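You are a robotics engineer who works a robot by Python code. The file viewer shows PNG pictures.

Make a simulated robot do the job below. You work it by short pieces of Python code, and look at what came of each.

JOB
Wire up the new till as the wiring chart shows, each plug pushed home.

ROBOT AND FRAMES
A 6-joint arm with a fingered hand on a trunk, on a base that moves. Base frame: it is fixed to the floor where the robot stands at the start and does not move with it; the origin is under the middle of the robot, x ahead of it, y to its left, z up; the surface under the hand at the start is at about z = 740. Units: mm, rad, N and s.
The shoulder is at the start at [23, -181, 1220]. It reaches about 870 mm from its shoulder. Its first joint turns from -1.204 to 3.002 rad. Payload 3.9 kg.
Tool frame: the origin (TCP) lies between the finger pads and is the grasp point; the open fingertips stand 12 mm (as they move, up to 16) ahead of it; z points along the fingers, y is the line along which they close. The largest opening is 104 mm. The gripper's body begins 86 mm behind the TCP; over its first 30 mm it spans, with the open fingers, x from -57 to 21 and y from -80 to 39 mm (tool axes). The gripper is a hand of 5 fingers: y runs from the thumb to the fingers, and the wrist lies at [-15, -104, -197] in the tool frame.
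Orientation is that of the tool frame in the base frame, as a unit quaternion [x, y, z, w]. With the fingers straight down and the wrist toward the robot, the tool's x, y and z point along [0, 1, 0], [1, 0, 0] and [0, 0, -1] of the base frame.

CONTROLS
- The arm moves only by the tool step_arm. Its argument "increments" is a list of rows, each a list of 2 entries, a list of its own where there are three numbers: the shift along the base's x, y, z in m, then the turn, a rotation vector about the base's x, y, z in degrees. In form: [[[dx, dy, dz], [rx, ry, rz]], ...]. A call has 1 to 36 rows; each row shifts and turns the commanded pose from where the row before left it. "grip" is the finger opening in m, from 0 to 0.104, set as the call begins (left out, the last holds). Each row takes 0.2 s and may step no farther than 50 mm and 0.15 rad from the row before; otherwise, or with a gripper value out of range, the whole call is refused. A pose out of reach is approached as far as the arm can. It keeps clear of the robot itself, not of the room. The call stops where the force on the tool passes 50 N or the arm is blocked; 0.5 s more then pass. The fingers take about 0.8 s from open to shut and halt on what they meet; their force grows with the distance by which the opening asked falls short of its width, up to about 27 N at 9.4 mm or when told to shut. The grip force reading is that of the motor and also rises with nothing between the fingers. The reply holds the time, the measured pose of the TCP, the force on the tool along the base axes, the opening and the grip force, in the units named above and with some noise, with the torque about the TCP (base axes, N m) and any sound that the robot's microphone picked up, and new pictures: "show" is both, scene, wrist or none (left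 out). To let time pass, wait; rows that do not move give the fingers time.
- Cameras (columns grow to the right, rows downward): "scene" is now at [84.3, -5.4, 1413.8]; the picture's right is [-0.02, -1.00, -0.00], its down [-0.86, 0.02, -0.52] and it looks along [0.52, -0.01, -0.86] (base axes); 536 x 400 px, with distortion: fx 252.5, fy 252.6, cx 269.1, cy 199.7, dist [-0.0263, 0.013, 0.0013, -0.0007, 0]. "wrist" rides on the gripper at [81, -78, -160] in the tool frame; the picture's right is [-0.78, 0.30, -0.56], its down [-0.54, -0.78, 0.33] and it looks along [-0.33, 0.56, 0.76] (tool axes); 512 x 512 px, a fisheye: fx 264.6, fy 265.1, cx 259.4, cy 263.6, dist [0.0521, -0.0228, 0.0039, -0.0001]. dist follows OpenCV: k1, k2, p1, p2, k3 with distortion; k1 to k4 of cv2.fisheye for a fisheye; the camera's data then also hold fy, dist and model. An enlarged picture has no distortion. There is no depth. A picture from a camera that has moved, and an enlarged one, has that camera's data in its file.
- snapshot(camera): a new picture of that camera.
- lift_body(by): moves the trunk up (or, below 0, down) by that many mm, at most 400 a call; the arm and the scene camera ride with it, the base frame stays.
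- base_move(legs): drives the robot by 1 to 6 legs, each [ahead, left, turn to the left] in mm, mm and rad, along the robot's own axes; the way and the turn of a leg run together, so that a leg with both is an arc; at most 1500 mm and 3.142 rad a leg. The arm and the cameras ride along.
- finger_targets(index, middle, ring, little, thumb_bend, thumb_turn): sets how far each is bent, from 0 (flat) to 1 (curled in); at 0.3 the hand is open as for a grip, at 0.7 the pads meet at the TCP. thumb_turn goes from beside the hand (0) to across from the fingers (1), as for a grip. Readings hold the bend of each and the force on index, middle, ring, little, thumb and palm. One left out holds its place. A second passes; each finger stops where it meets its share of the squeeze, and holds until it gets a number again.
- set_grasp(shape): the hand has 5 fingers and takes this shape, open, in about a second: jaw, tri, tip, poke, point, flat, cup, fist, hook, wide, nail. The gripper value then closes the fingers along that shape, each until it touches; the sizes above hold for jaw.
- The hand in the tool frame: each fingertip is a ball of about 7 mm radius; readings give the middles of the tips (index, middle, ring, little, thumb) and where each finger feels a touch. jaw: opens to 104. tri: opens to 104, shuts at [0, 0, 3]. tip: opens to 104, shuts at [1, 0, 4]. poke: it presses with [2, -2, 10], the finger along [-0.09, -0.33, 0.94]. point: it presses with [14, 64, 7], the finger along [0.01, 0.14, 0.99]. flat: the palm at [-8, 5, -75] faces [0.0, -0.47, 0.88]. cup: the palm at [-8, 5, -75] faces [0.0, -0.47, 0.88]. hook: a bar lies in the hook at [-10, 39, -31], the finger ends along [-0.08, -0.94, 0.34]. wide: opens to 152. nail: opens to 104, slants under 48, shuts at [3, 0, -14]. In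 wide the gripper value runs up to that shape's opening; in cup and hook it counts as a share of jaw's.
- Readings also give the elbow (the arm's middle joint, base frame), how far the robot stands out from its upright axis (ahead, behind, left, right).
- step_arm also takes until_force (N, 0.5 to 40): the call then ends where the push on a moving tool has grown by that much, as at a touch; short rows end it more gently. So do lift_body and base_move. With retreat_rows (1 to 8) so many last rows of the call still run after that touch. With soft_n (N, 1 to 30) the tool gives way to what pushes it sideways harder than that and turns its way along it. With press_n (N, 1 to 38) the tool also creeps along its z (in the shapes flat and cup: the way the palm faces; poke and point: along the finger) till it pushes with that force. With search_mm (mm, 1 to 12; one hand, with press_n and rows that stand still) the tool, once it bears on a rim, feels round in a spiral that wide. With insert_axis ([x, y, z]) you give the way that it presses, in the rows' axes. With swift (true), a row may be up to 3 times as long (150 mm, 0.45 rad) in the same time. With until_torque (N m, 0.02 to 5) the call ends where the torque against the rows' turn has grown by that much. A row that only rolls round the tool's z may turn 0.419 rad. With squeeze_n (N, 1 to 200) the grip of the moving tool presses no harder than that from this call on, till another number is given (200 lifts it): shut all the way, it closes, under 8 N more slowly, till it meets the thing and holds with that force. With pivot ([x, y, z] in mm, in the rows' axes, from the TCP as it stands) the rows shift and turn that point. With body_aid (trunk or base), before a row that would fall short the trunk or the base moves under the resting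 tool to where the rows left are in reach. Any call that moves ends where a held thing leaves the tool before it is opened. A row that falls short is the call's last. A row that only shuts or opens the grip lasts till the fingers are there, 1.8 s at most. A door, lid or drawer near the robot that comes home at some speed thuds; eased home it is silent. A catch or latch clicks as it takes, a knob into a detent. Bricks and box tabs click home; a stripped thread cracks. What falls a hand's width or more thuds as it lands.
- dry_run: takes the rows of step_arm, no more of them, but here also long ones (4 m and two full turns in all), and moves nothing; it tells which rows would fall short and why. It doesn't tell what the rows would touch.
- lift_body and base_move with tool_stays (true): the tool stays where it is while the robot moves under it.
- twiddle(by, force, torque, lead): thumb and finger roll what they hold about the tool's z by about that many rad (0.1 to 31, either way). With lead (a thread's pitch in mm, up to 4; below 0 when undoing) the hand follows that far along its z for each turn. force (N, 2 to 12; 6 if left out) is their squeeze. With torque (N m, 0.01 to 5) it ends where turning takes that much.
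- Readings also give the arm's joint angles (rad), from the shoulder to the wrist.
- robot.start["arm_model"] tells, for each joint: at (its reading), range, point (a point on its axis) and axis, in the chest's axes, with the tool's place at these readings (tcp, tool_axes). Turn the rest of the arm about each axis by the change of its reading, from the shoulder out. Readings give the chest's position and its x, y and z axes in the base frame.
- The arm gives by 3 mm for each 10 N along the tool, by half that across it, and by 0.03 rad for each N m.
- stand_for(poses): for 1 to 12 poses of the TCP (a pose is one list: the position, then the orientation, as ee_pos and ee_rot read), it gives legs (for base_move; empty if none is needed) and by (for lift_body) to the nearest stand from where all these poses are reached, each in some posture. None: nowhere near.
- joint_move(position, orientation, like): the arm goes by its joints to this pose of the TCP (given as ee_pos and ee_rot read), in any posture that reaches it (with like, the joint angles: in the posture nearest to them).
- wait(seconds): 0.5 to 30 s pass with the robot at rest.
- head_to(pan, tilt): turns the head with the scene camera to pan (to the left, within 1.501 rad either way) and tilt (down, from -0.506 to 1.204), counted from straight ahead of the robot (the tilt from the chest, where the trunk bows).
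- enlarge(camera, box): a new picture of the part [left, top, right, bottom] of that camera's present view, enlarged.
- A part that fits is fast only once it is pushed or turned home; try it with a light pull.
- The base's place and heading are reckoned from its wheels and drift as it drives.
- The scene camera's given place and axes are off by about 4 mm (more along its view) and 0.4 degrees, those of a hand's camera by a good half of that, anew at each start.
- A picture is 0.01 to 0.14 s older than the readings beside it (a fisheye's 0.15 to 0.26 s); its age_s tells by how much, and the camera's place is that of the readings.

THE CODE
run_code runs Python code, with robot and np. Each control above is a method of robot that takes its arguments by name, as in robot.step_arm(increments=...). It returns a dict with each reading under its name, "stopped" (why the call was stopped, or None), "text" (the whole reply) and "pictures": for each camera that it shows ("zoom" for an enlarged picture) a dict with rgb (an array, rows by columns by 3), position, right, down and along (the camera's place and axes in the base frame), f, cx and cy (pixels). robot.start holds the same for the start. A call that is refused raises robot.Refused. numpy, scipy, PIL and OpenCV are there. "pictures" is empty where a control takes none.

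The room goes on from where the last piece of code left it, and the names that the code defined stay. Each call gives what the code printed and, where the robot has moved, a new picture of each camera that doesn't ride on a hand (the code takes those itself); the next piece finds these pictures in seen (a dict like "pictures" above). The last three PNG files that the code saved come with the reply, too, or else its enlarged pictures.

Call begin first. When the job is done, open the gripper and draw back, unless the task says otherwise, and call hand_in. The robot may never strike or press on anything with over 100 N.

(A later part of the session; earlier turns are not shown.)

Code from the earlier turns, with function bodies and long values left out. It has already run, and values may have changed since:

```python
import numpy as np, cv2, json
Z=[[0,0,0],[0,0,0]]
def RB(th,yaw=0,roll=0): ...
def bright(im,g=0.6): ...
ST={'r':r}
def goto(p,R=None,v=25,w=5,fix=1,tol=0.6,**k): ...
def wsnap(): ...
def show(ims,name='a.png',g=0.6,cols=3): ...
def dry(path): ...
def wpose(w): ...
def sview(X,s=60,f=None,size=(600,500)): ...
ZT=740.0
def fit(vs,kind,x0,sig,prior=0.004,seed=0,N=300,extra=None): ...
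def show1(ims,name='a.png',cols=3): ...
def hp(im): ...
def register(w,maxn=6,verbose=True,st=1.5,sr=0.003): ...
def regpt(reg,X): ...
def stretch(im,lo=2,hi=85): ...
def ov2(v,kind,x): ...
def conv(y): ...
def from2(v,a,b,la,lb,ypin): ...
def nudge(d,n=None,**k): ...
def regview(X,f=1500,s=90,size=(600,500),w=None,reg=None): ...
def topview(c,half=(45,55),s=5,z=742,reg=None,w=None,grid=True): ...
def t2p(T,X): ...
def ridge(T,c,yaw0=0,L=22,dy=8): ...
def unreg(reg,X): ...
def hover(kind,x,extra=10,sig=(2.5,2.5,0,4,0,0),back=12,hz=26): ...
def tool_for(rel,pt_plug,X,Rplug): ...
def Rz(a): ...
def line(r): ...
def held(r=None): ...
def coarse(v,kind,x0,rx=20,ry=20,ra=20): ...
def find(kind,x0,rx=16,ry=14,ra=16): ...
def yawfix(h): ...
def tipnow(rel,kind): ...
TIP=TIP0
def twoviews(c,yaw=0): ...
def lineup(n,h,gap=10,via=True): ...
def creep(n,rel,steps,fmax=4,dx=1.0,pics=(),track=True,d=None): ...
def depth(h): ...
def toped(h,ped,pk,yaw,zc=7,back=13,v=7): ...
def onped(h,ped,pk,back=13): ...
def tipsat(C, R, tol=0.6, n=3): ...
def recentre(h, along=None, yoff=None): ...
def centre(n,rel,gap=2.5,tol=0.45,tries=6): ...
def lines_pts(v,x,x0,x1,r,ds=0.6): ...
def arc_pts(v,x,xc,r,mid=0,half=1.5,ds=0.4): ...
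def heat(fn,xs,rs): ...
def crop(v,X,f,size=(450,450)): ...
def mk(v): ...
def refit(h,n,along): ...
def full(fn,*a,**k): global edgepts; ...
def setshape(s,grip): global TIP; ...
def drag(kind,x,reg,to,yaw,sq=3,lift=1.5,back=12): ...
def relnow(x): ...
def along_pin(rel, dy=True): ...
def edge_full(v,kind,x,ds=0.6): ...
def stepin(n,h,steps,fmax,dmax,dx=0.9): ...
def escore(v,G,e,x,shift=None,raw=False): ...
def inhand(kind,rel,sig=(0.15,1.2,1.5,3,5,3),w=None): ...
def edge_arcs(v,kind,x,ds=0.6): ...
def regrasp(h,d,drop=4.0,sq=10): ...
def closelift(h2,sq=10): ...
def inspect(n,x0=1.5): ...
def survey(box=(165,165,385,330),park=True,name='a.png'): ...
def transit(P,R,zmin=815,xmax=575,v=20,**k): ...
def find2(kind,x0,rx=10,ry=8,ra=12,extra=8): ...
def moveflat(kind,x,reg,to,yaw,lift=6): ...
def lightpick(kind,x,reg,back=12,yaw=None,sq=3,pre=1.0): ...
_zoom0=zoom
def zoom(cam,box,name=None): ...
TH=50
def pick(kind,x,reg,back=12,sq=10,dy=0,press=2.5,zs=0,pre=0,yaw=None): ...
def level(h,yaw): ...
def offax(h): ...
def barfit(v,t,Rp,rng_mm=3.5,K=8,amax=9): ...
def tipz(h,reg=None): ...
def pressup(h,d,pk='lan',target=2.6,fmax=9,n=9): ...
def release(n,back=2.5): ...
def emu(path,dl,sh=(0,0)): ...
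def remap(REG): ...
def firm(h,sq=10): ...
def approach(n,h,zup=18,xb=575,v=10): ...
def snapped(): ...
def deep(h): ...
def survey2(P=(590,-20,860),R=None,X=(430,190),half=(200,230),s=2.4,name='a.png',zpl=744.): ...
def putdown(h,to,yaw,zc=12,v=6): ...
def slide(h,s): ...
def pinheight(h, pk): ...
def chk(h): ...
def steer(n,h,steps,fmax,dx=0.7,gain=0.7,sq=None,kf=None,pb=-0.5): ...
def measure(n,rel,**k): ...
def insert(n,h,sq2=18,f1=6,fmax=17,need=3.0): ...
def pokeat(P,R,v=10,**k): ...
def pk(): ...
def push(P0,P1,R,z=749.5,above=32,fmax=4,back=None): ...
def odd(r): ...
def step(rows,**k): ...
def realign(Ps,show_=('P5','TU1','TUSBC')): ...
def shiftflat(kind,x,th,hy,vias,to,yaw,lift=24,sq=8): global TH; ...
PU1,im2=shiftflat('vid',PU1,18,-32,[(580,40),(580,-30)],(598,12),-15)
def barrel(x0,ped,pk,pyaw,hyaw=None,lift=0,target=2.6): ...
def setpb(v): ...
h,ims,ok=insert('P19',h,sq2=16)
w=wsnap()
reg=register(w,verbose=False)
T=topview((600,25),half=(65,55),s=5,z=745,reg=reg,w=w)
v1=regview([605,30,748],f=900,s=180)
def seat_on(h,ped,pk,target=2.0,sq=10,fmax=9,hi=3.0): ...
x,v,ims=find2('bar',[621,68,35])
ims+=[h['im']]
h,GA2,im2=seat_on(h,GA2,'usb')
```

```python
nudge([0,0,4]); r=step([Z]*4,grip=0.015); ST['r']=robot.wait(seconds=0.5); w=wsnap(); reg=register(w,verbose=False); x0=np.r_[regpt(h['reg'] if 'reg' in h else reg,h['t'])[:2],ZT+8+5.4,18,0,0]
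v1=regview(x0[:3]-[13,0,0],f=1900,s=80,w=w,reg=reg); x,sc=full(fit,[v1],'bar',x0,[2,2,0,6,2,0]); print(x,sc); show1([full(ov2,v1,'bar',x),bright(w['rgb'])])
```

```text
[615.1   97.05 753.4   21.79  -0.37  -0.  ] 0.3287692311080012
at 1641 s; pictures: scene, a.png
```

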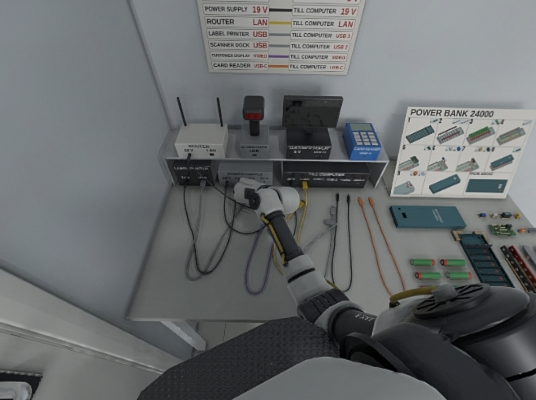

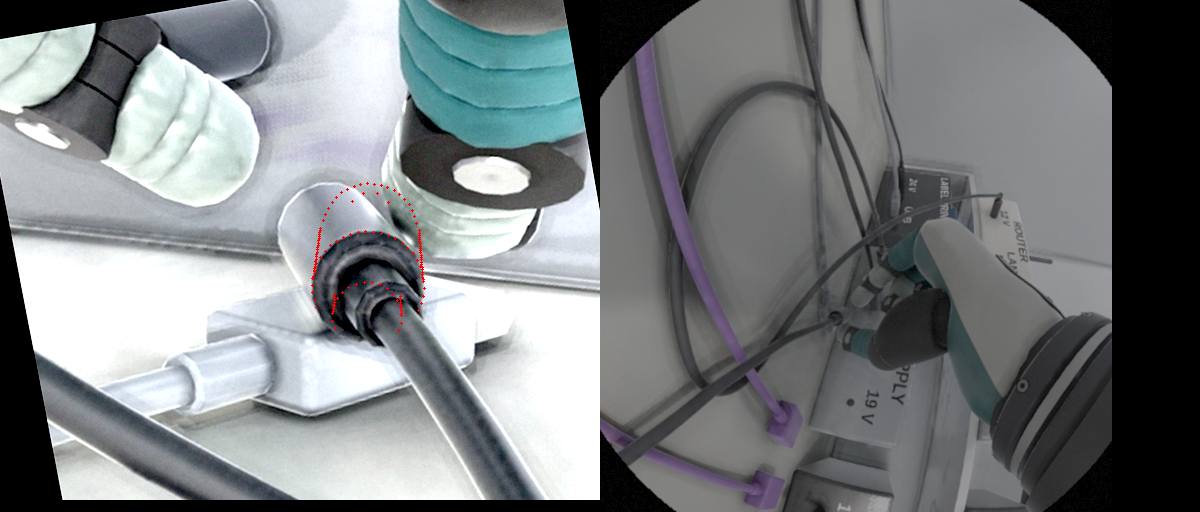

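```python
nudge([-3,0,12]); step([Z]*2,grip=0.019); R=RB(45,15); goto(np.array([600,90,785])-R@TIP,R,fix=0); ST['r']=robot.wait(seconds=0.5); v1=regview([603,90,753],f=1900,s=80)
goto(np.array([598,90,778])-RB(50,32)@TIP,RB(50,32),fix=0); ST['r']=robot.wait(seconds=0.5); v2=regview([603,90,753],f=1900,s=80)
x,sc=full(coarse,v2,'bar',[614,100,753.4,35,0,0],6,6,12); x,sc=full(fit,[v1,v2],'bar',x,[1.5,1.5,0.7,3,3,0]); print(x,sc); show1([full(ov2,v1,'bar',x),full(ov2,v2,'bar',x),bright(sview([580,70,760],s=60)['rgb'])])
```

```text
[611.92 100.31 753.64  31.75  -1.16  -0.  ] 0.5450752250868931
at 1646 s; pictures: scene, a.png
```

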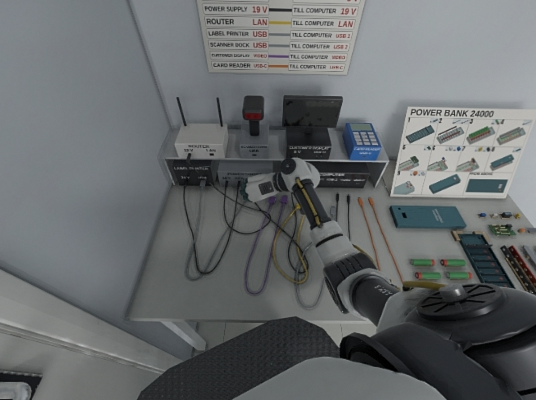

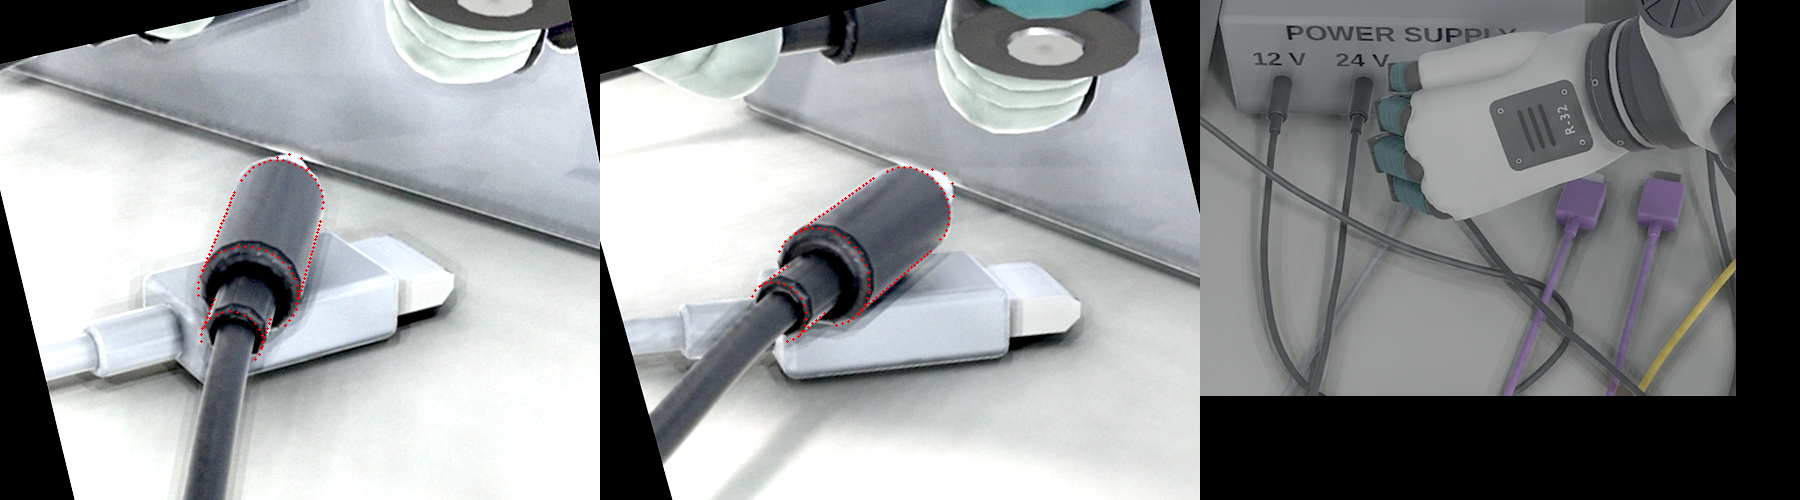

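```python
ROLL=10
try: pick('bar',x,v2['reg'],back=15,sq=3,pre=1.5,zs=8)
finally: ROLL=4
rel=along_pin(relnow(x)); h=inhand('bar',rel); depth(h); print(tipz(h)[2]-753.5); im0=h['im']
r=step([[[-0.0005,0,0.002],[0,0,0]]]*2+[Z]*2); print(held()); h=inhand('bar',h['rel']); depth(h); show1([im0,h['im']])
```

```text
down z 755.3 F [-0.5, -0.06, 1.49] shut z 753.6 16.2 [2.4, 0.0, 0.0, 0.1, 1.2, 0.0] [-1.01, 0.11, 2.23] 
 tips at -13.8 along, off axis [-0.47  0.64 -0.61] ypr [36.28 -0.31 -0.09] sc 0.54 d 25.5
-0.5537774671181523
True
 tips at -13.9 along, off axis [-0.49  0.72  0.83] ypr [35.05  0.67 -0.18] sc 0.6 d 24.6
at 1655 s; pictures: scene, a.png
```

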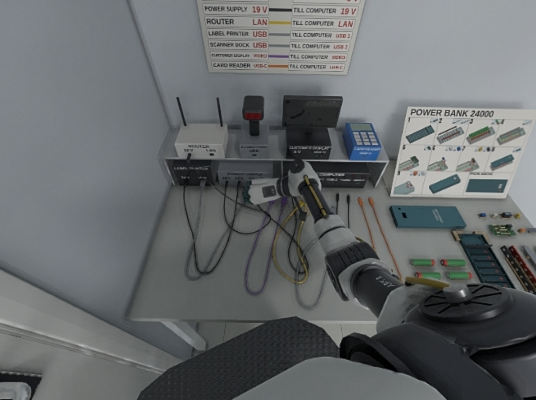

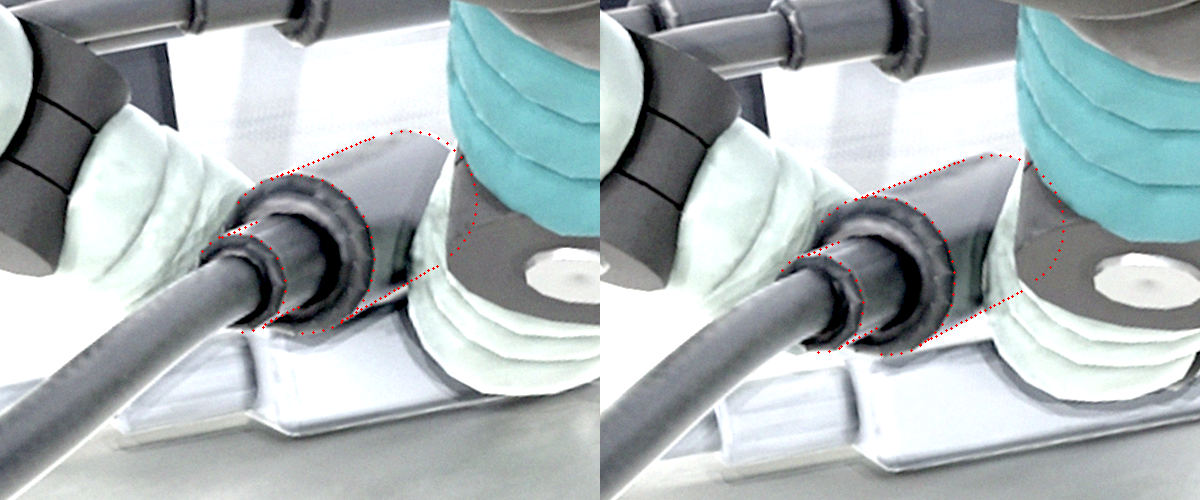

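```python
h=firm(h,10); h,im3=approach('P19',h,zup=3,xb=590,v=8); show1(im3[-2:])
```

```text
tips at -13.2 along, off axis [ 0.29 -0.42  0.05] ypr [34.42 -0.41 -0.16] sc 0.55 d 22.2
  ff [2.9, 0.0, 0.0, 0.0, 3.1, 0.0]
 P19: err=[24.2  1.7 -1.6] ypr=[-1.  -0.2 -0.3] sc=0.58 deep=-19.4 tips at -13.7 along, off axis [ 0.    0.23 -0.07] ypr [-1.02 -0.2  -0.3 ] sc 0.58 d 21.5
[613.4, 41.9, 771.9] None [-0.02, 0.03, -0.02] 8.7 4.3 [3.3, 0.0, 0.0, 0.0, 3.6, 0.0] [0.8, 9.8, 4.0] [1.2, -11.7, 3.0] [[-0.6, 4.6, 2.6], None, None, None, [0.9, -6.2, 1.9]] None
 P19: err=[ 7.7 -0.  -1.9] ypr=[ 1.6 -0.6 -0.8] sc=0.59 deep=-6.3 tips at -13.7 along, off axis [-0.    0.29 -0.32] ypr [ 1.61 -0.61 -0.84] sc 0.59 d 21.5
[617.6, 40.9, 771.3] None [0.02, 0.01, -0.02] 8.7 4.2 [3.3, 0.0, 0.0, 0.0, 3.7, 0.0] [0.8, 9.8, 4.0] [1.2, -11.7, 3.0] [[-0.3, 4.8, 3.2], None, None, None, [1.2, -6.1, 2.7]] None
 P19: err=[ 4.   1.2 -1.5] ypr=[-0.2 -0.2 -0.7] sc=0.59 deep=-0.3 tips at -14.2 along, off axis [ 0.    0.34 -0.01] ypr [-0.18 -0.23 -0.73] sc 0.59 d 21.5
at 1664 s; pictures: scene, a.png
```

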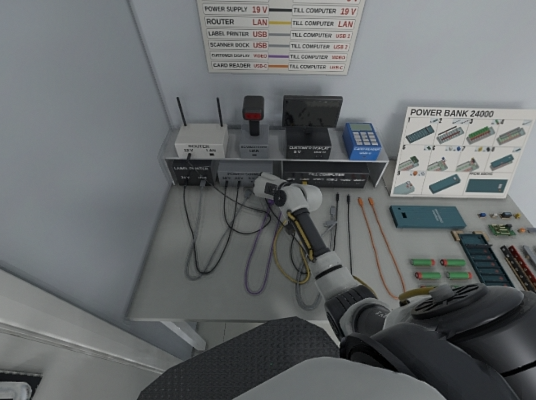

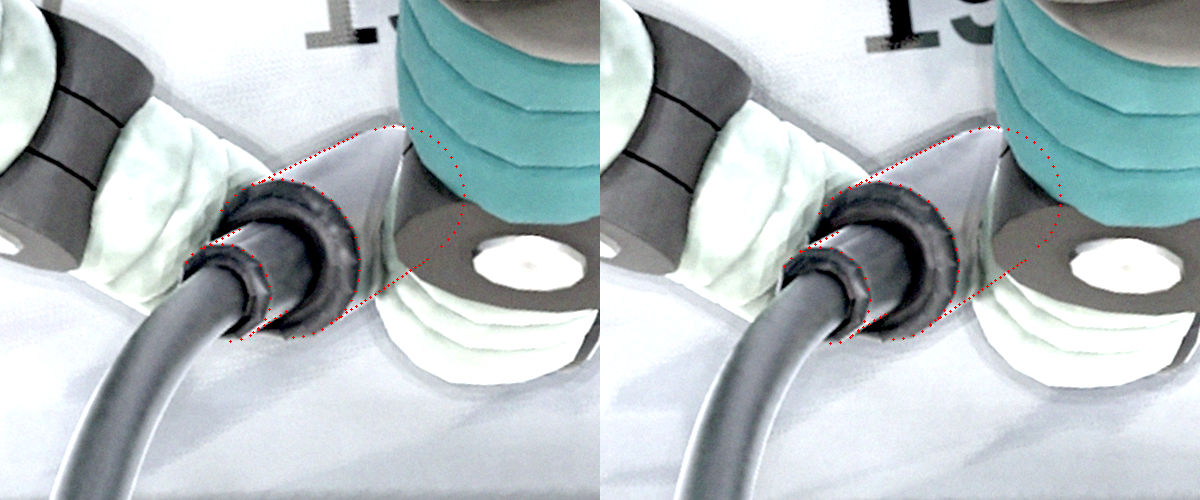

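```python
ST['snap']=False; step([Z]*2,grip=0,squeeze_n=7); setpb(-1.5)
centre('P19',h['rel'],gap=1.8,tol=0.35); h=measure('P19',h['rel']); print()
if np.abs(h['err'][1:]).max()>0.7: centre('P19',h['rel'],gap=1.5,tol=0.35); h=measure('P19',h['rel']); print()
h,ims=stepin('P19',h,8,1.2,2.0,dx=0.7)
if held(): h,im2=steer('P19',h,8,4.5,dx=0.7); ims+=im2
setpb(-0.5); show1(ims[-3:])
```

```text
centred [1.68 0.52 0.4 ] 5
 P19: err=[ 1.8 -0.3 -3. ] ypr=[ 0.8 -4.2 -0.9] sc=0.60 deep=0.4
 centred [ 2.71 -0.19  0.26] 2
 P19: err=[ 2.8 -0.4  1.8] ypr=[ 7.9  1.3 -1.2] sc=0.34 deep=-5.5
 P19: err=[ 1.5 -0.3  2.4] ypr=[ 8.6  4.2 -1.3] sc=0.38 deep=-4.6   F [0.0, 0.13, -0.23] [-0.02, -0.02, 0.03] [0.6, 0.1, 0.1, 0.0, 0.0, 0.1]
at 1683 s; pictures: scene, a.png
```

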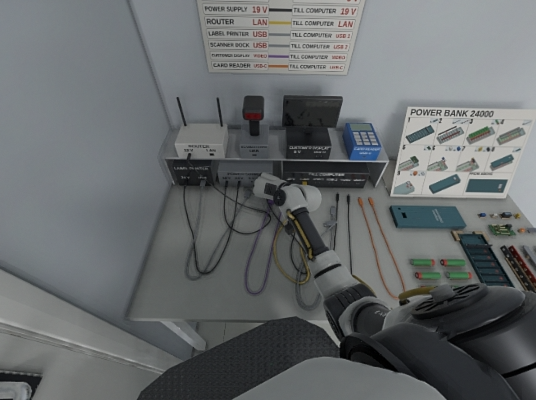

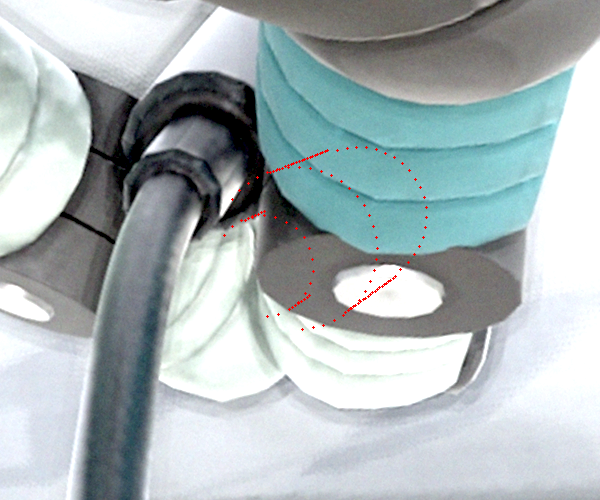

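```python
goto([600,50,768],RB(50,15,4),v=4,w=3,fix=0); goto([598,52,756],None,v=4,fix=0); r=step([[[0,0,-0.001],[0,0,0]]]*7,until_force=2); print(r['ee_pos'],odd(r))
r=step([Z]*6,grip=0.017); r=step([Z]*3,grip=0.026); r=nudge([-6,0,32]); goto([585,40,802],RB(28,10),fix=0); ST['r']=robot.wait(seconds=0.5); v1=regview([605,50,748],f=900,s=180); show([v1])
goto([590,-150,800],RB(50,0,4),fix=0,grip=0.008)
for th in(42,50,58,66):
    out=[]
    for ro in(-4,2,8):
        R=RB(th,0,ro); goto(np.array([600,-155,756])-R@TIP,R,fix=0); r=step([[[0,0,-0.001],[0,0,0]]]*12,until_force=2); r=step([[[0,0,-0.001],[0,0,0]],Z,Z,Z]); w=wsnap(); reg=register(w,verbose=False,maxn=4); p0,R0=wpose(w); f=np.array(r['fingertips'])
        out.append((ro,round(regpt(reg,p0+R0@f[0])[2]-ZT,1),round(regpt(reg,p0+R0@f[4])[2]-ZT,1),r['mean force'][2],[round(a,1) for a in r['finger forces']])); nudge([0,0,8])
    print(th); [print('  ',o) for o in out]
nudge([0,0,30])
```

```text
[598.1, 52.1, 750.4] ["joints allow a turn about the tool's z of: [1.222, -1.571]"]
42
   (-4, np.float64(9.5), np.float64(13.2), 2.79, [3.2, 0.0, 0.0, 0.0, 0.0, 0.0])
   (2, np.float64(10.0), np.float64(11.5), 2.64, [0.0, 0.1, 0.1, 0.0, 2.6, 0.0])
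   (8, np.float64(12.5), np.float64(11.5), 2.4, [0.1, 0.0, 0.0, 0.0, 2.7, 0.0])
50
   (-4, np.float64(9.0), np.float64(12.5), 1.39, [2.3, 0.0, 0.0, 0.0, 0.0, 0.0])
   (2, np.float64(9.3), np.float64(10.9), 2.3, [0.1, 0.1, 0.0, 0.1, 2.6, 0.0])
   (8, np.float64(11.9), np.float64(11.2), 1.54, [0.0, 0.1, 0.0, 0.1, 1.5, 0.0])
58
   (-4, np.float64(8.4), np.float64(10.8), 1.73, [2.1, 0.1, 0.1, 0.0, 0.1, 0.1])
   (2, np.float64(8.5), np.float64(8.5), 2.75, [0.3, 0.0, 0.1, 0.0, 2.3, 0.1])
   (8, np.float64(11.5), np.float64(8.9), 2.86, [0.0, 0.1, 0.1, 0.1, 2.9, 0.0])
no landmarks
no landmarks
66
   (-4, np.float64(7.4), np.float64(8.9), 3.4, [4.2, 0.0, 0.1, 0.0, 0.1, 0.1])
   (2, np.float64(8.0), np.float64(8.4), 2.56, [1.2, 0.0, 0.0, 0.1, 1.5, 0.1])
   (8, np.float64(10.8), np.float64(9.5), 3.85, [0.0, 0.1, 0.0, 0.0, 3.9, 0.0])
at 1766 s; pictures: scene, a.png
```

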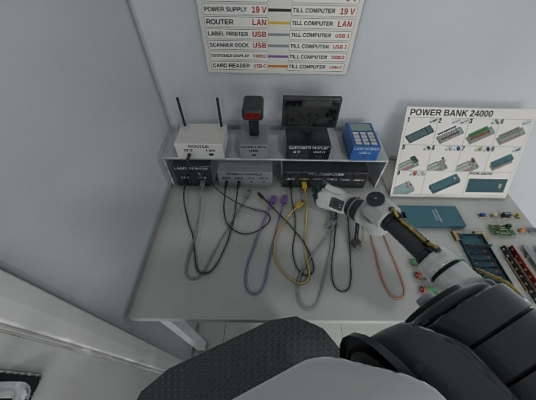

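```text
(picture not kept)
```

```python
_zoom1=zoom
def zoom(cam,box,name=None): return _zoom0(cam,box,name)
goto([585,-150,805],RB(40,0,2),fix=0); goto([585,40,802],RB(28,10),fix=0,grip=0.019); ST['r']=robot.wait(seconds=0.5); w=wsnap(); reg=register(w,verbose=False); T=topview((600,45),half=(65,55),s=5,z=745,reg=reg,w=w); v1=regview([600,50,748],f=900,s=180); show1([T['show'],bright(v1['rgb'])])
```

```text
at 1771 s; pictures: scene, a.png
```

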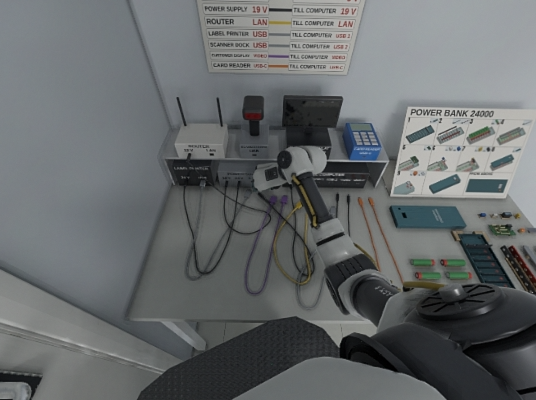

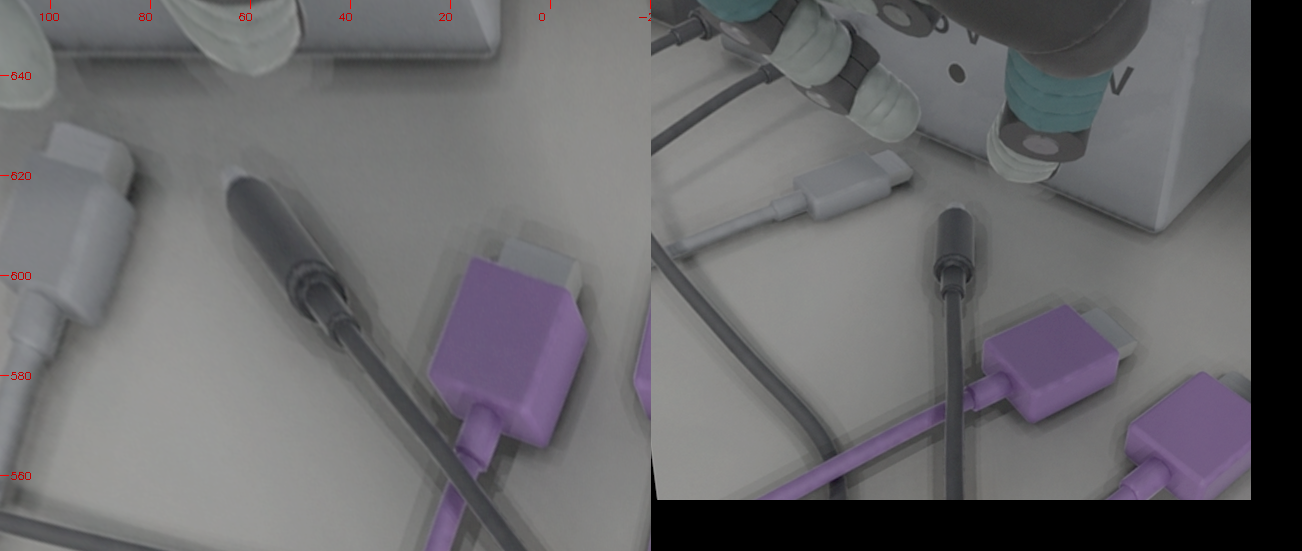

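```python
C=np.array([603,51,747.]); R=RB(30,10); goto(C+[-10,5,40]-R@TIP,R,fix=0); ST['r']=robot.wait(seconds=0.5); v1=regview(C,f=1900,s=80)
R=RB(47,36,3); goto(C+[-3,-2,24]-R@TIP,R,fix=0); ST['r']=robot.wait(seconds=0.5); v2=regview(C,f=1900,s=80)
res=[full(fit,[v1,v2],'bar',[613,58,745.4,36,p,0],[2,2,0.6,4,4,0],prior=0.001,seed=p) for p in(3,10)]; print(res); x=max(res,key=lambda a:a[1])[0]; show1([full(ov2,v1,'bar',x),full(ov2,v2,'bar',x)])
```

```text
[(array([613.32,  59.08, 745.15,  36.48,   7.16,  -0.  ]), np.float64(0.6383427538846542)), (array([613.32,  59.08, 745.12,  36.47,   7.2 ,  -0.  ]), np.float64(0.638869252131876))]
at 1775 s; pictures: scene, a.png
```

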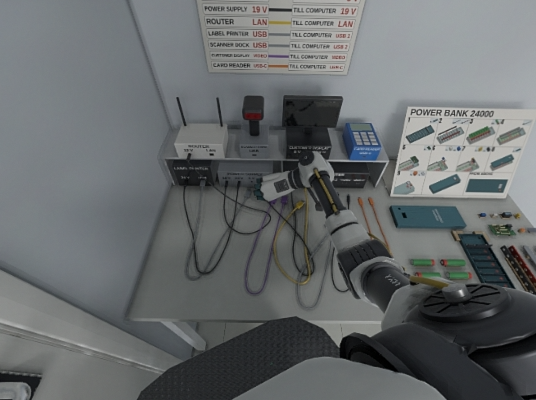

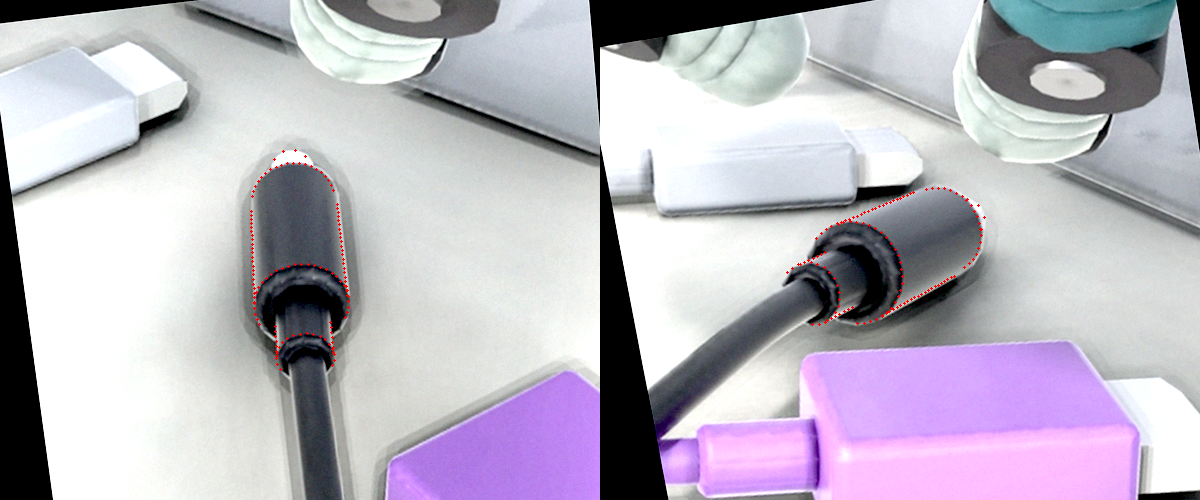

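```python
def lightpick2(kind,x,reg,th=57,ro=2,**k):
    global TH,ROLL
    TH,ROLL=th,ro
    try: return lightpick(kind,x,reg,**k)
    finally: TH,ROLL=50,4
h=lightpick2('bar',x,v2['reg'],th=54,back=14,sq=3,pre=1.5); ims=[h['im']]; print(ST['r']['finger forces'])
r=nudge([0,0,10]); h=inhand('bar',h['rel']); depth(h); show1(ims+[h['im']])
```

```text
down z 749.8 F [-1.09, -0.91, 4.56] shut z 749.0 0.0 [8.7, 0.1, 0.0, 0.1, 5.1, 0.0] [-0.77, -0.03, 4.3] 
 tips at -11.7 along, off axis [0.16 0.19 2.66] ypr [37.59  5.24  0.16] sc 0.47 d 21.8
[5.1, 0.1, 0.0, 0.0, 4.9, 0.1]
 tips at -11.7 along, off axis [0.2  0.23 3.05] ypr [37.49  5.68 -0.09] sc 0.5 d 21.8
at 1783 s; pictures: scene, a.png
```

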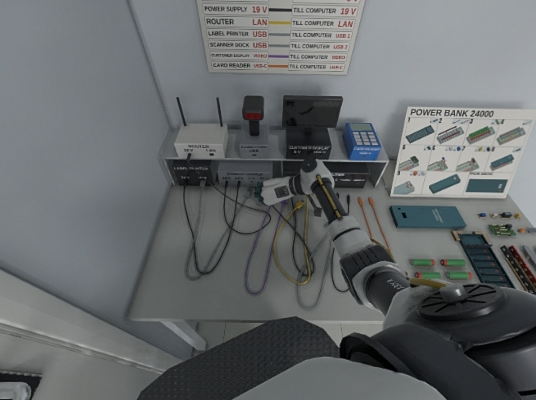

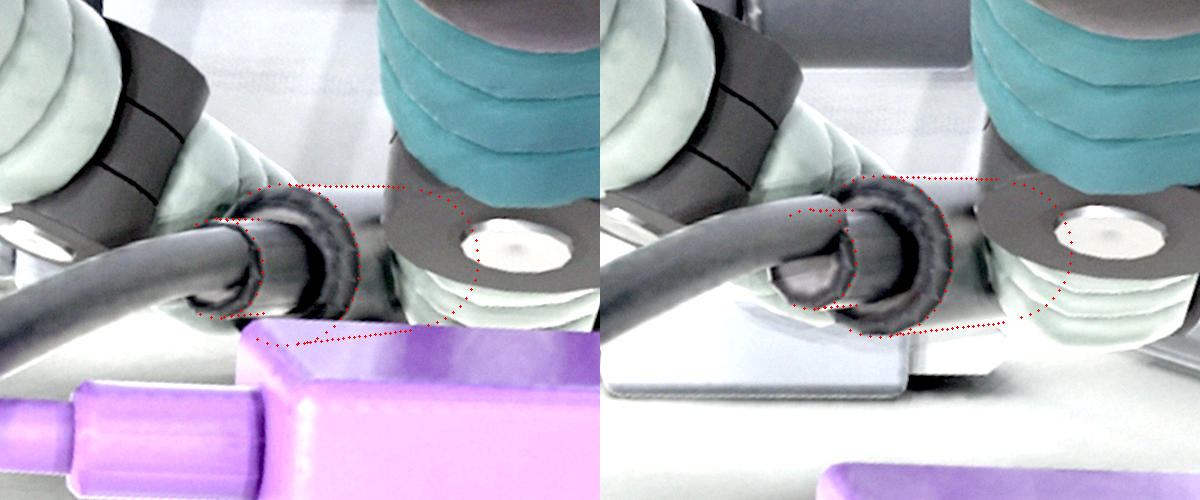

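```python
toped(h,PU1,'vid',-8,zc=4,v=8); assert held()
h,PU1,d,pim=onped(h,PU1,'vid'); ims=[pim,h['im']]; show1(ims)
h,im2=pressup(h,d,pk='vid',target=1.6,fmax=7,n=8); h=firm(h,10); ims+=im2[-1:]+[h['im']]; show1(ims,cols=2)
```

```text
held True [582.5, 13.7, 763.1]
 tips at -11.6 along, off axis [0.22 0.21 2.82] ypr [-8.82  3.83 -0.16] sc 0.56 d 21.8
 ped [598.97   4.21 745.3  -21.96   0.    -0.  ] 0.48 to go [ 2.64 -0.68 -2.81]
  press F [-0.7, 0.19, 2.6] ff 5.1,5.8 off 2.4 abs 2.7 d 21.8 ypr [-7.72  0.87 -0.03] sc 0.57
  press F [-0.42, -0.31, 3.34] ff 5.2,5.7 off 2.5 abs 3.0 d 21.1 ypr [-6.99 -0.25 -0.02] sc 0.57
  press F [-0.21, -0.6, 4.74] ff 5.5,6.2 off 2.1 abs 2.7 d 21.1 ypr [-6.93 -0.25 -0.02] sc 0.57
  press F [-0.92, -0.13, 5.51] ff 5.8,6.3 off 2.1 abs 2.6 d 21.1 ypr [-6.95 -0.24  0.04] sc 0.57
  press F [-0.58, -0.83, 6.24] ff 5.9,6.7 off 1.4 abs 1.9 d 21.1 ypr [-7.07 -0.32  0.  ] sc 0.58
 tips at -11.9 along, off axis [0.1 0.2 2.7] ypr [-10.51   1.31  -0.07] sc 0.58 d 21.3
  ff [6.0, 0.0, 0.0, 0.0, 6.5, 0.0]
at 1795 s; pictures: scene, a.png
```

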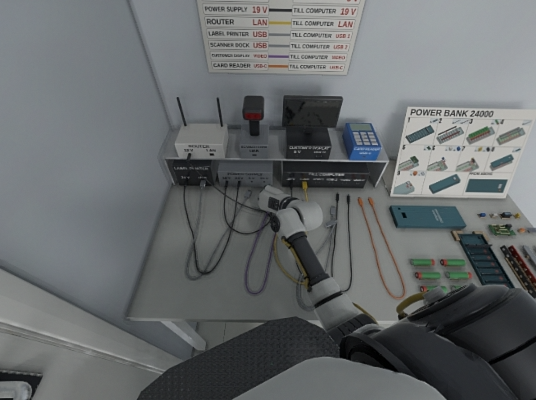

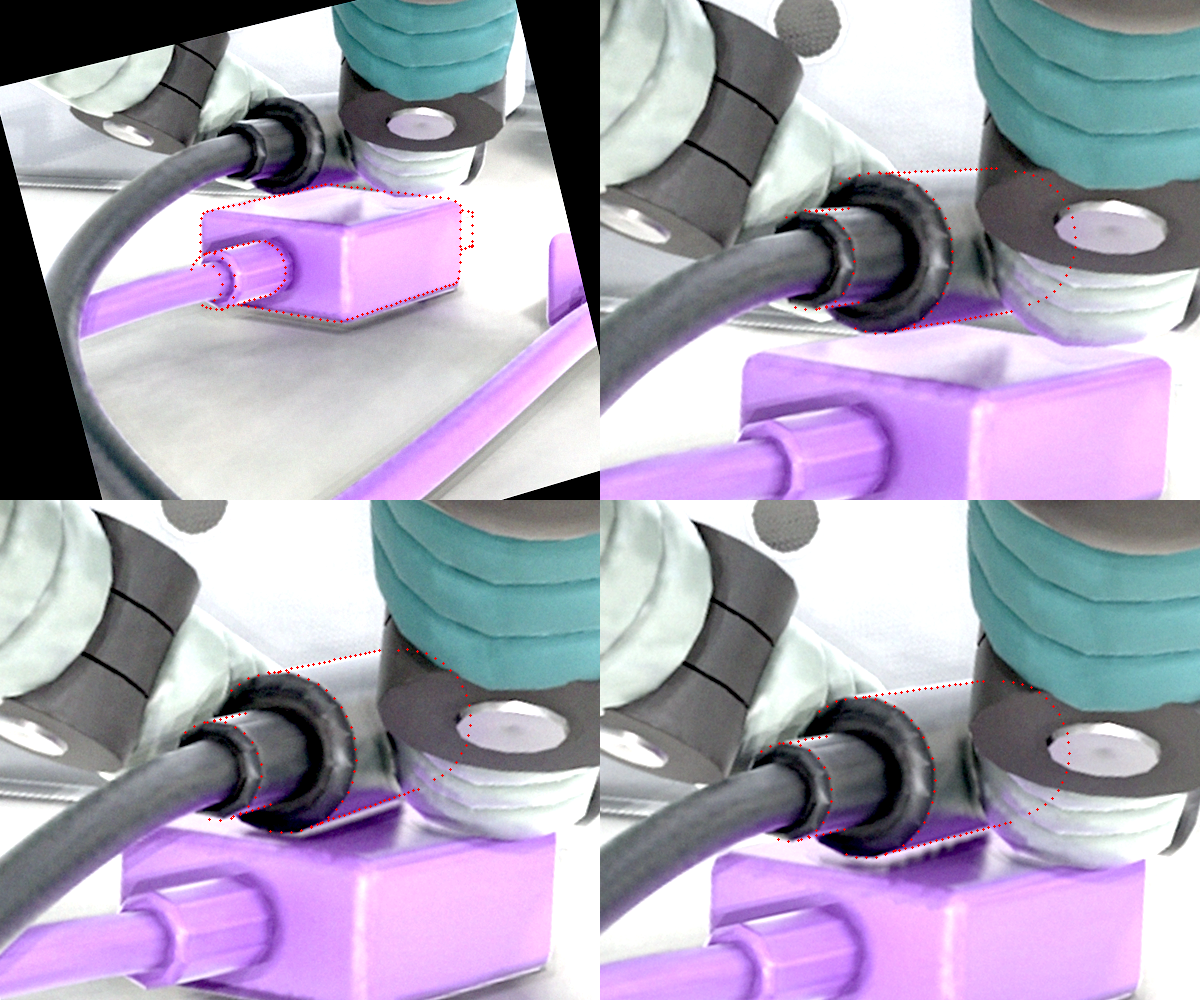

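```python
nudge([0,0,9]); h=lineup('P19',h,gap=8); depth(h); ims=[h['im']]
if np.abs(h['x'][3:5]).max()>2: h=lineup('P19',h,gap=6); depth(h)
show1(ims); assert held() and h['sc']>0.4
setpb(0.3); h,im2,ok=insert('P19',h); print(ok); setpb(-0.5); ims+=im2
if ok: ims.append(release('P19'))
show1(ims[:1]+ims[-2:])
```

```text
[615.5, 41.2, 775.8] None [0.02, 0.01, 0.0] 0.0 4.6 [6.1, 0.1, 0.0, 0.1, 6.2, 0.1] [0.8, 9.5, 5.1] [-0.5, -10.5, 4.2] [[1.3, 5.4, 4.7], None, None, None, [0.3, -5.9, 4.1]] None
 P19: err=[ 7.2  1.5 -1.9] ypr=[ 0.5 -0.1 -0.5] sc=0.58 deep=-3.2 tips at -11.6 along, off axis [-0.01  0.93  2.63] ypr [ 0.53 -0.07 -0.48] sc 0.58 d 20.0
 centred [ 1.42 -0.08  0.21] 2
 P19: err=[ 1.5 -0.3  1. ] ypr=[ 1.1  0.6 -0.4] sc=0.58 deep=-2.7
 centred [2.15 0.45 0.14] 5
 P19: err=[ 2.2 -0.  -0.8] ypr=[ 2.8 -0.8 -0.4] sc=0.58 deep=-1.7
 P19: err=[ 1.1 -0.7 -0.9] ypr=[ 3.1 -0.8 -0.4] sc=0.58 deep=-1.9   F [-0.22, -0.17, 0.22] [0.02, 0.04, 0.01] [5.9, 0.0, 0.0, 0.0, 5.9, 0.1] 
 P19: err=[ 1.1 -0.2 -0. ] ypr=[ 2.9 -0.8 -0.5] sc=0.58 deep=-1.5   F [-0.15, 0.03, -0.29] [-0.01, 0.0, 0.01] [6.5, 0.0, 0.0, 0.1, 6.5, 0.0] 
 P19: err=[ 0.1  0.3 -0.4] ypr=[ 2.5 -1.8 -0.4] sc=0.58 deep=0.7   F [-0.48, -0.2, 0.13] [0.01, 0.01, -0.01] [6.6, 0.1, 0.0, 0.0, 6.6, 0.0] 
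 P19: err=[-0.5  0.1 -0.3] ypr=[ 2.  -1.1 -0.3] sc=0.57 deep=0.8   F [-1.49, -0.54, 0.19] [0.0, 0.0, 0.01] [6.2, 0.0, 0.0, 0.0, 6.8, 0.0] 
 P19: err=[-0.5  0.3 -0.4] ypr=[ 1.5 -1.1 -0.2] sc=0.58 deep=1.3   F [-1.21, -0.57, -0.09] [0.0, 0.0, -0.02] [6.3, 0.1, 0.0, 0.0, 6.8, 0.0] 
 P19: err=[-1.3  0.2 -0.3] ypr=[ 1.3 -1.7 -0.3] sc=0.57 deep=1.9   F [-1.68, -0.09, 0.46] [-0.02, 0.01, 0.01] [7.7, 0.0, 0.0, 0.0, 8.2, 0.1] 
 P19: err=[-1.8 -0.2 -0.3] ypr=[-0.1 -1.6 -0.2] sc=0.58 deep=1.6   F [-1.77, -0.58, 0.17] 8.9 9.6 off 2.5
 P19: err=[-2.1  0.1 -0.3] ypr=[-1.  -0.3 -0.2] sc=0.57 deep=2.4   F [-1.95, -0.86, -0.58] 11.6 12.7 off 2.2
 P19: err=[-2.3 -0.  -0.3] ypr=[-0.3  0.  -0.2] sc=0.58 deep=2.4   F [-2.17, -0.11, -0.6] 12.0 12.3 off 2.2
 P19: err=[-2.7  0.3 -0.4] ypr=[-0.3  0.2 -0.3] sc=0.59 deep=3.5   F [-3.54, 0.04, -0.32] 12.3 12.4 off 2.2
 P19: err=[-3.1  0.  -0.4] ypr=[-0.3  0.7 -0.3] sc=0.59 deep=3.4   F [-4.51, -0.39, -0.75] 12.2 12.5 off 2.2
 P19: err=[-3.9 -0.  -0.4] ypr=[-0.6  1.2 -0.2] sc=0.59 deep=4.1   F [-5.49, -0.7, -0.44] 12.0 12.8 off 2.1
 P19: err=[-4.3 -0.1 -0.3] ypr=[-0.1  1.3 -0.2] sc=0.59 deep=4.4   F [-6.4, -0.39, -0.11] 12.5 12.7 off 2.1
 deep 4.07343882328338
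 P19: err=[-4.9  0.2 -0.4] ypr=[ 2.4 -0.1 -0.2] sc=0.60 deep=5.4   F [-6.57, -0.68, -0.24] 20.7 21.1 off 2.9
 P19: err=[-5.3 -0.  -0.3] ypr=[ 1.8  0.3 -0.2] sc=0.60 deep=5.4   F [-8.24, -1.26, -0.31] 21.6 22.1 off 2.4
 P19: err=[-5.3  0.1 -0.4] ypr=[ 1.7  0.4 -0.2] sc=0.60 deep=5.7   F [-8.67, -0.94, -0.02] 21.7 22.0 off 2.4
 P19: err=[-5.9 -0.1 -0.3] ypr=[ 1.8 -0.5 -0.2] sc=0.59 deep=5.8   F [-9.36, 0.49, 0.16] 22.2 21.6 off 2.9
 P19: err=[-6.2 -0.1 -0.4] ypr=[ 1.1 -1.  -0.2] sc=0.59 deep=6.3   F [-10.93, -0.39, -0.31] 21.7 22.1 off 2.2
 P19: err=[-6.7 -0.4 -0.3] ypr=[ 1.5 -1.5 -0.1] sc=0.59 deep=6.2   F [-11.8, 0.11, 0.09] 22.2 21.8 off 2.3
 P19: err=[-8.9 -0.2 -0.5] ypr=[ 0.8 -2.2 -0.2] sc=0.58 deep=8.9   F [-9.14, 0.05, 0.74] 21.8 21.4 off 2.3
   >> heard: snap
 P19: err=[-9.8 -0.3 -0.5] ypr=[ 0.5 -1.8 -0.2] sc=0.59 deep=9.5   F [-9.01, -0.99, 0.46] 21.5 21.8 off 2.4
True
 home F [-9.47, -1.29, 0.45]
 seated P19 gap [-2.7   0.13  0.01] [-1.29 -0.91  0.  ] 0.6
at 1837 s; pictures: scene, a.png
```

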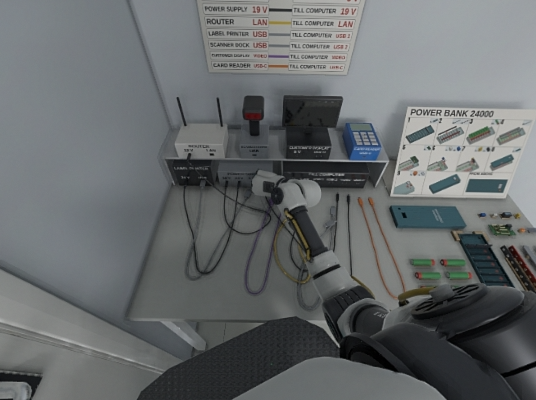

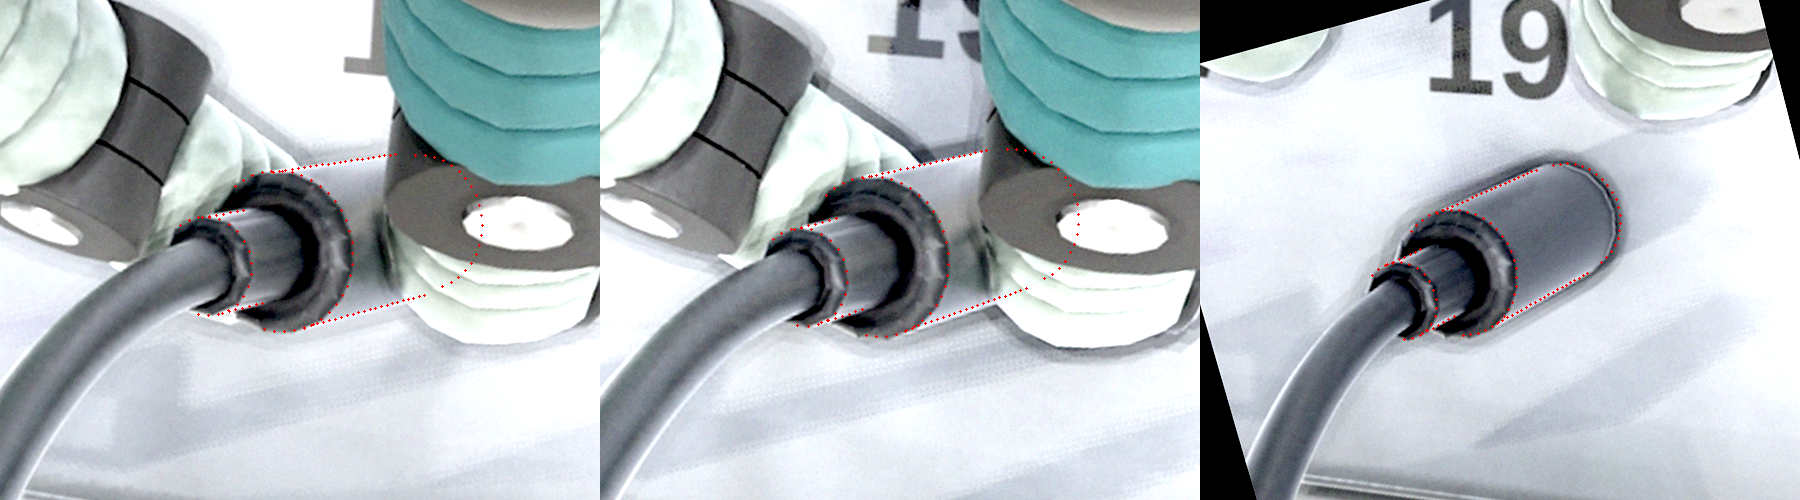

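```python
print(dry([([595,95,800],RB(28,-20)),([602,96,750],RB(57,-22,2)),([590,90,785],RB(57,-15,2)),([560,0,790],RB(57,0,2)),([560,-150,790],RB(57,0,2)),([634,-150,772],RB(57,0,2))])[:250])
survey2(P=(560,-320,850),R=RB(30,-10),X=(430,-50),half=(290,230),s=2.1)
```

```text
would fall short: row 3, 4, 5, 6 (row 3: the arm would meet the robot's body; short by 3.0 mm and 0.017 rad; another posture of the arm reaches the last pose; with body_aid the robot looks for a place from which the rows are in reach)
fingertips at t
at 1842 s; pictures: scene, a.png
```

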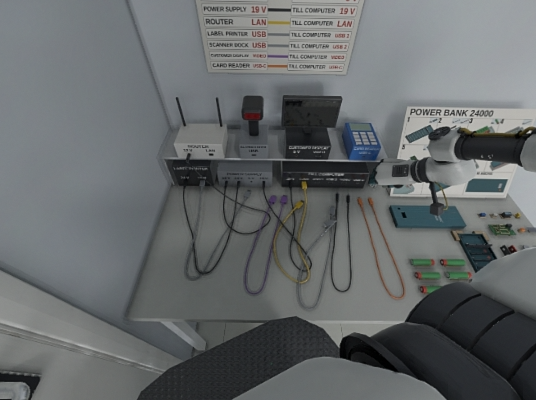

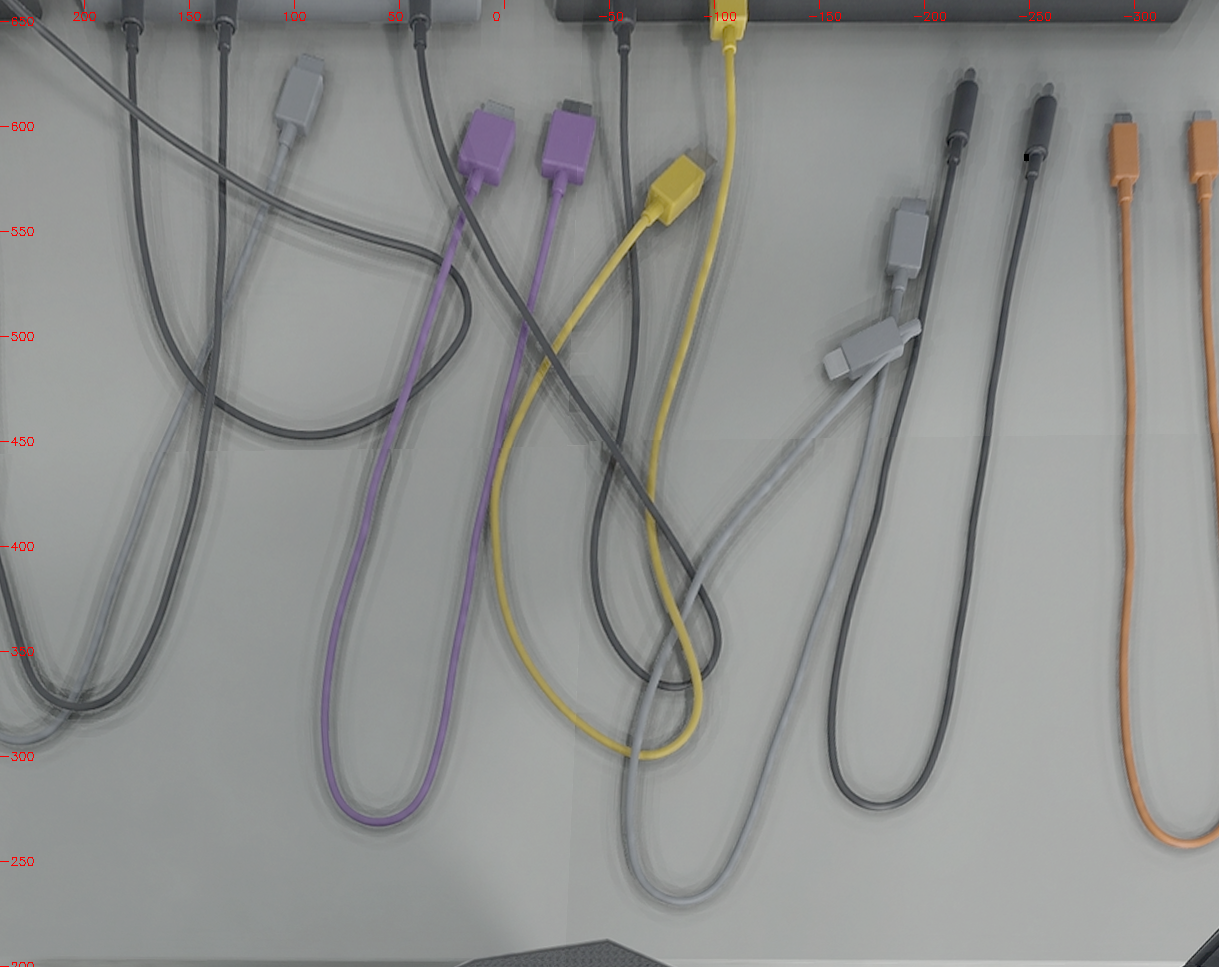

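```python
print(dry([([580,-100,830],RB(30,0)),([595,95,800],RB(28,-20)),([602,96,750],RB(56,-20,2)),([602,94,790],RB(56,-5,2)),([590,0,795],RB(56,0,2)),([590,-150,795],RB(56,0,2)),([634,-150,772],RB(56,0,2))])[:250])
goto([570,-200,835],RB(30,-5),fix=0); x,v,ims=find2('usb',[616,91,-22]); show1(ims)
```

```text
every row is in reach
fingertips at the last pose, as now bent (base frame): [[633.0, -131.0, 772.0], [595.0, -156.0, 808.0], [598.0, -159.0, 825.0], [598.0, -161.0, 838.0], [632.0, -169.0, 772.0]]
 find [620.44  94.22 744.   -18.39  -0.    -0.  ] 0.5 [ 1.21  1.46 -0.24]
 find2 [620.4   94.21 744.03 -18.36   0.    -0.  ] 0.46
at 1851 s; pictures: scene, a.png
```

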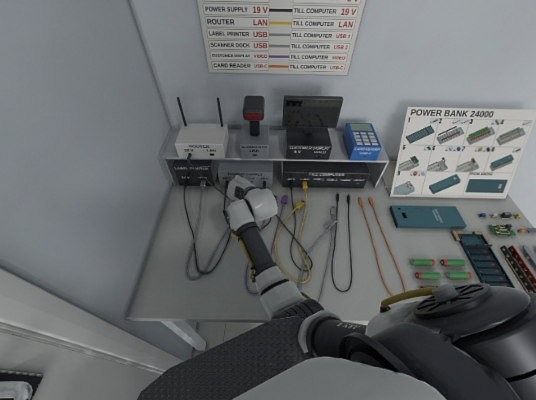

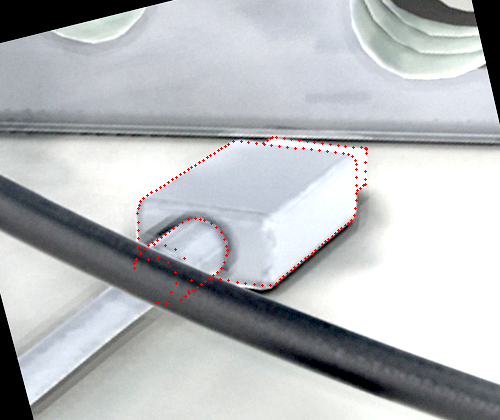

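```python
h=lightpick2('usb',x,v['reg'],th=56,back=13,sq=5,pre=2.0); ims=[h['im']]; show1(ims)
r=step([Z]*3,grip=0,squeeze_n=12); print(r['finger forces'])
goto([603,94,775],None,v=6,fix=0); goto([602,90,793],RB(56,-8,2),v=6,w=3,fix=0); h=chk(h); show1(ims)
goto([592,0,795],RB(56,-5,2),v=10,w=3,fix=0,until_force=2.5); h=chk(h); show1(ims)
goto([590,-90,795],None,v=10,w=3,fix=0,until_force=2.5); h=chk(h); show1(ims)
```

```text
down z 756.2 F [-6.61, -1.8, 6.72] shut z 751.6 8.1 [5.9, 0.0, 0.1, 0.1, 5.3, 0.0] [-1.7, -0.21, 2.68] 
 tips at -10.8 along, off axis [0.33 0.45 7.68] ypr [-21.47   1.09  -8.03] sc 0.21 d 15.6
[0.0, 0.0, 0.1, 0.0, 0.0, 0.0]
Traceback (most recent call last):
  File "code194", line 3, in <module>
    goto([603,94,775],None,v=6,fix=0); goto([602,90,793],RB(56,-8,2),v=6,w=3,fix=0); h=chk(h); show1(ims)
                                                                                       ~~~^^^
  File "code151", line 3, in chk
    ST['r']=robot.wait(seconds=0.5); assert held(),'lost'; h=inhand(h['kind'],h['rel']); depth(h); print('   F',ST['r']['mean force'],ST['r']['finger forces'][0],ST['r']['ee_pos']); ims.append(h['im']); return h
                                            ~~~~^^
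AssertionError: lost
at 1864 s; pictures: scene, a.png
```

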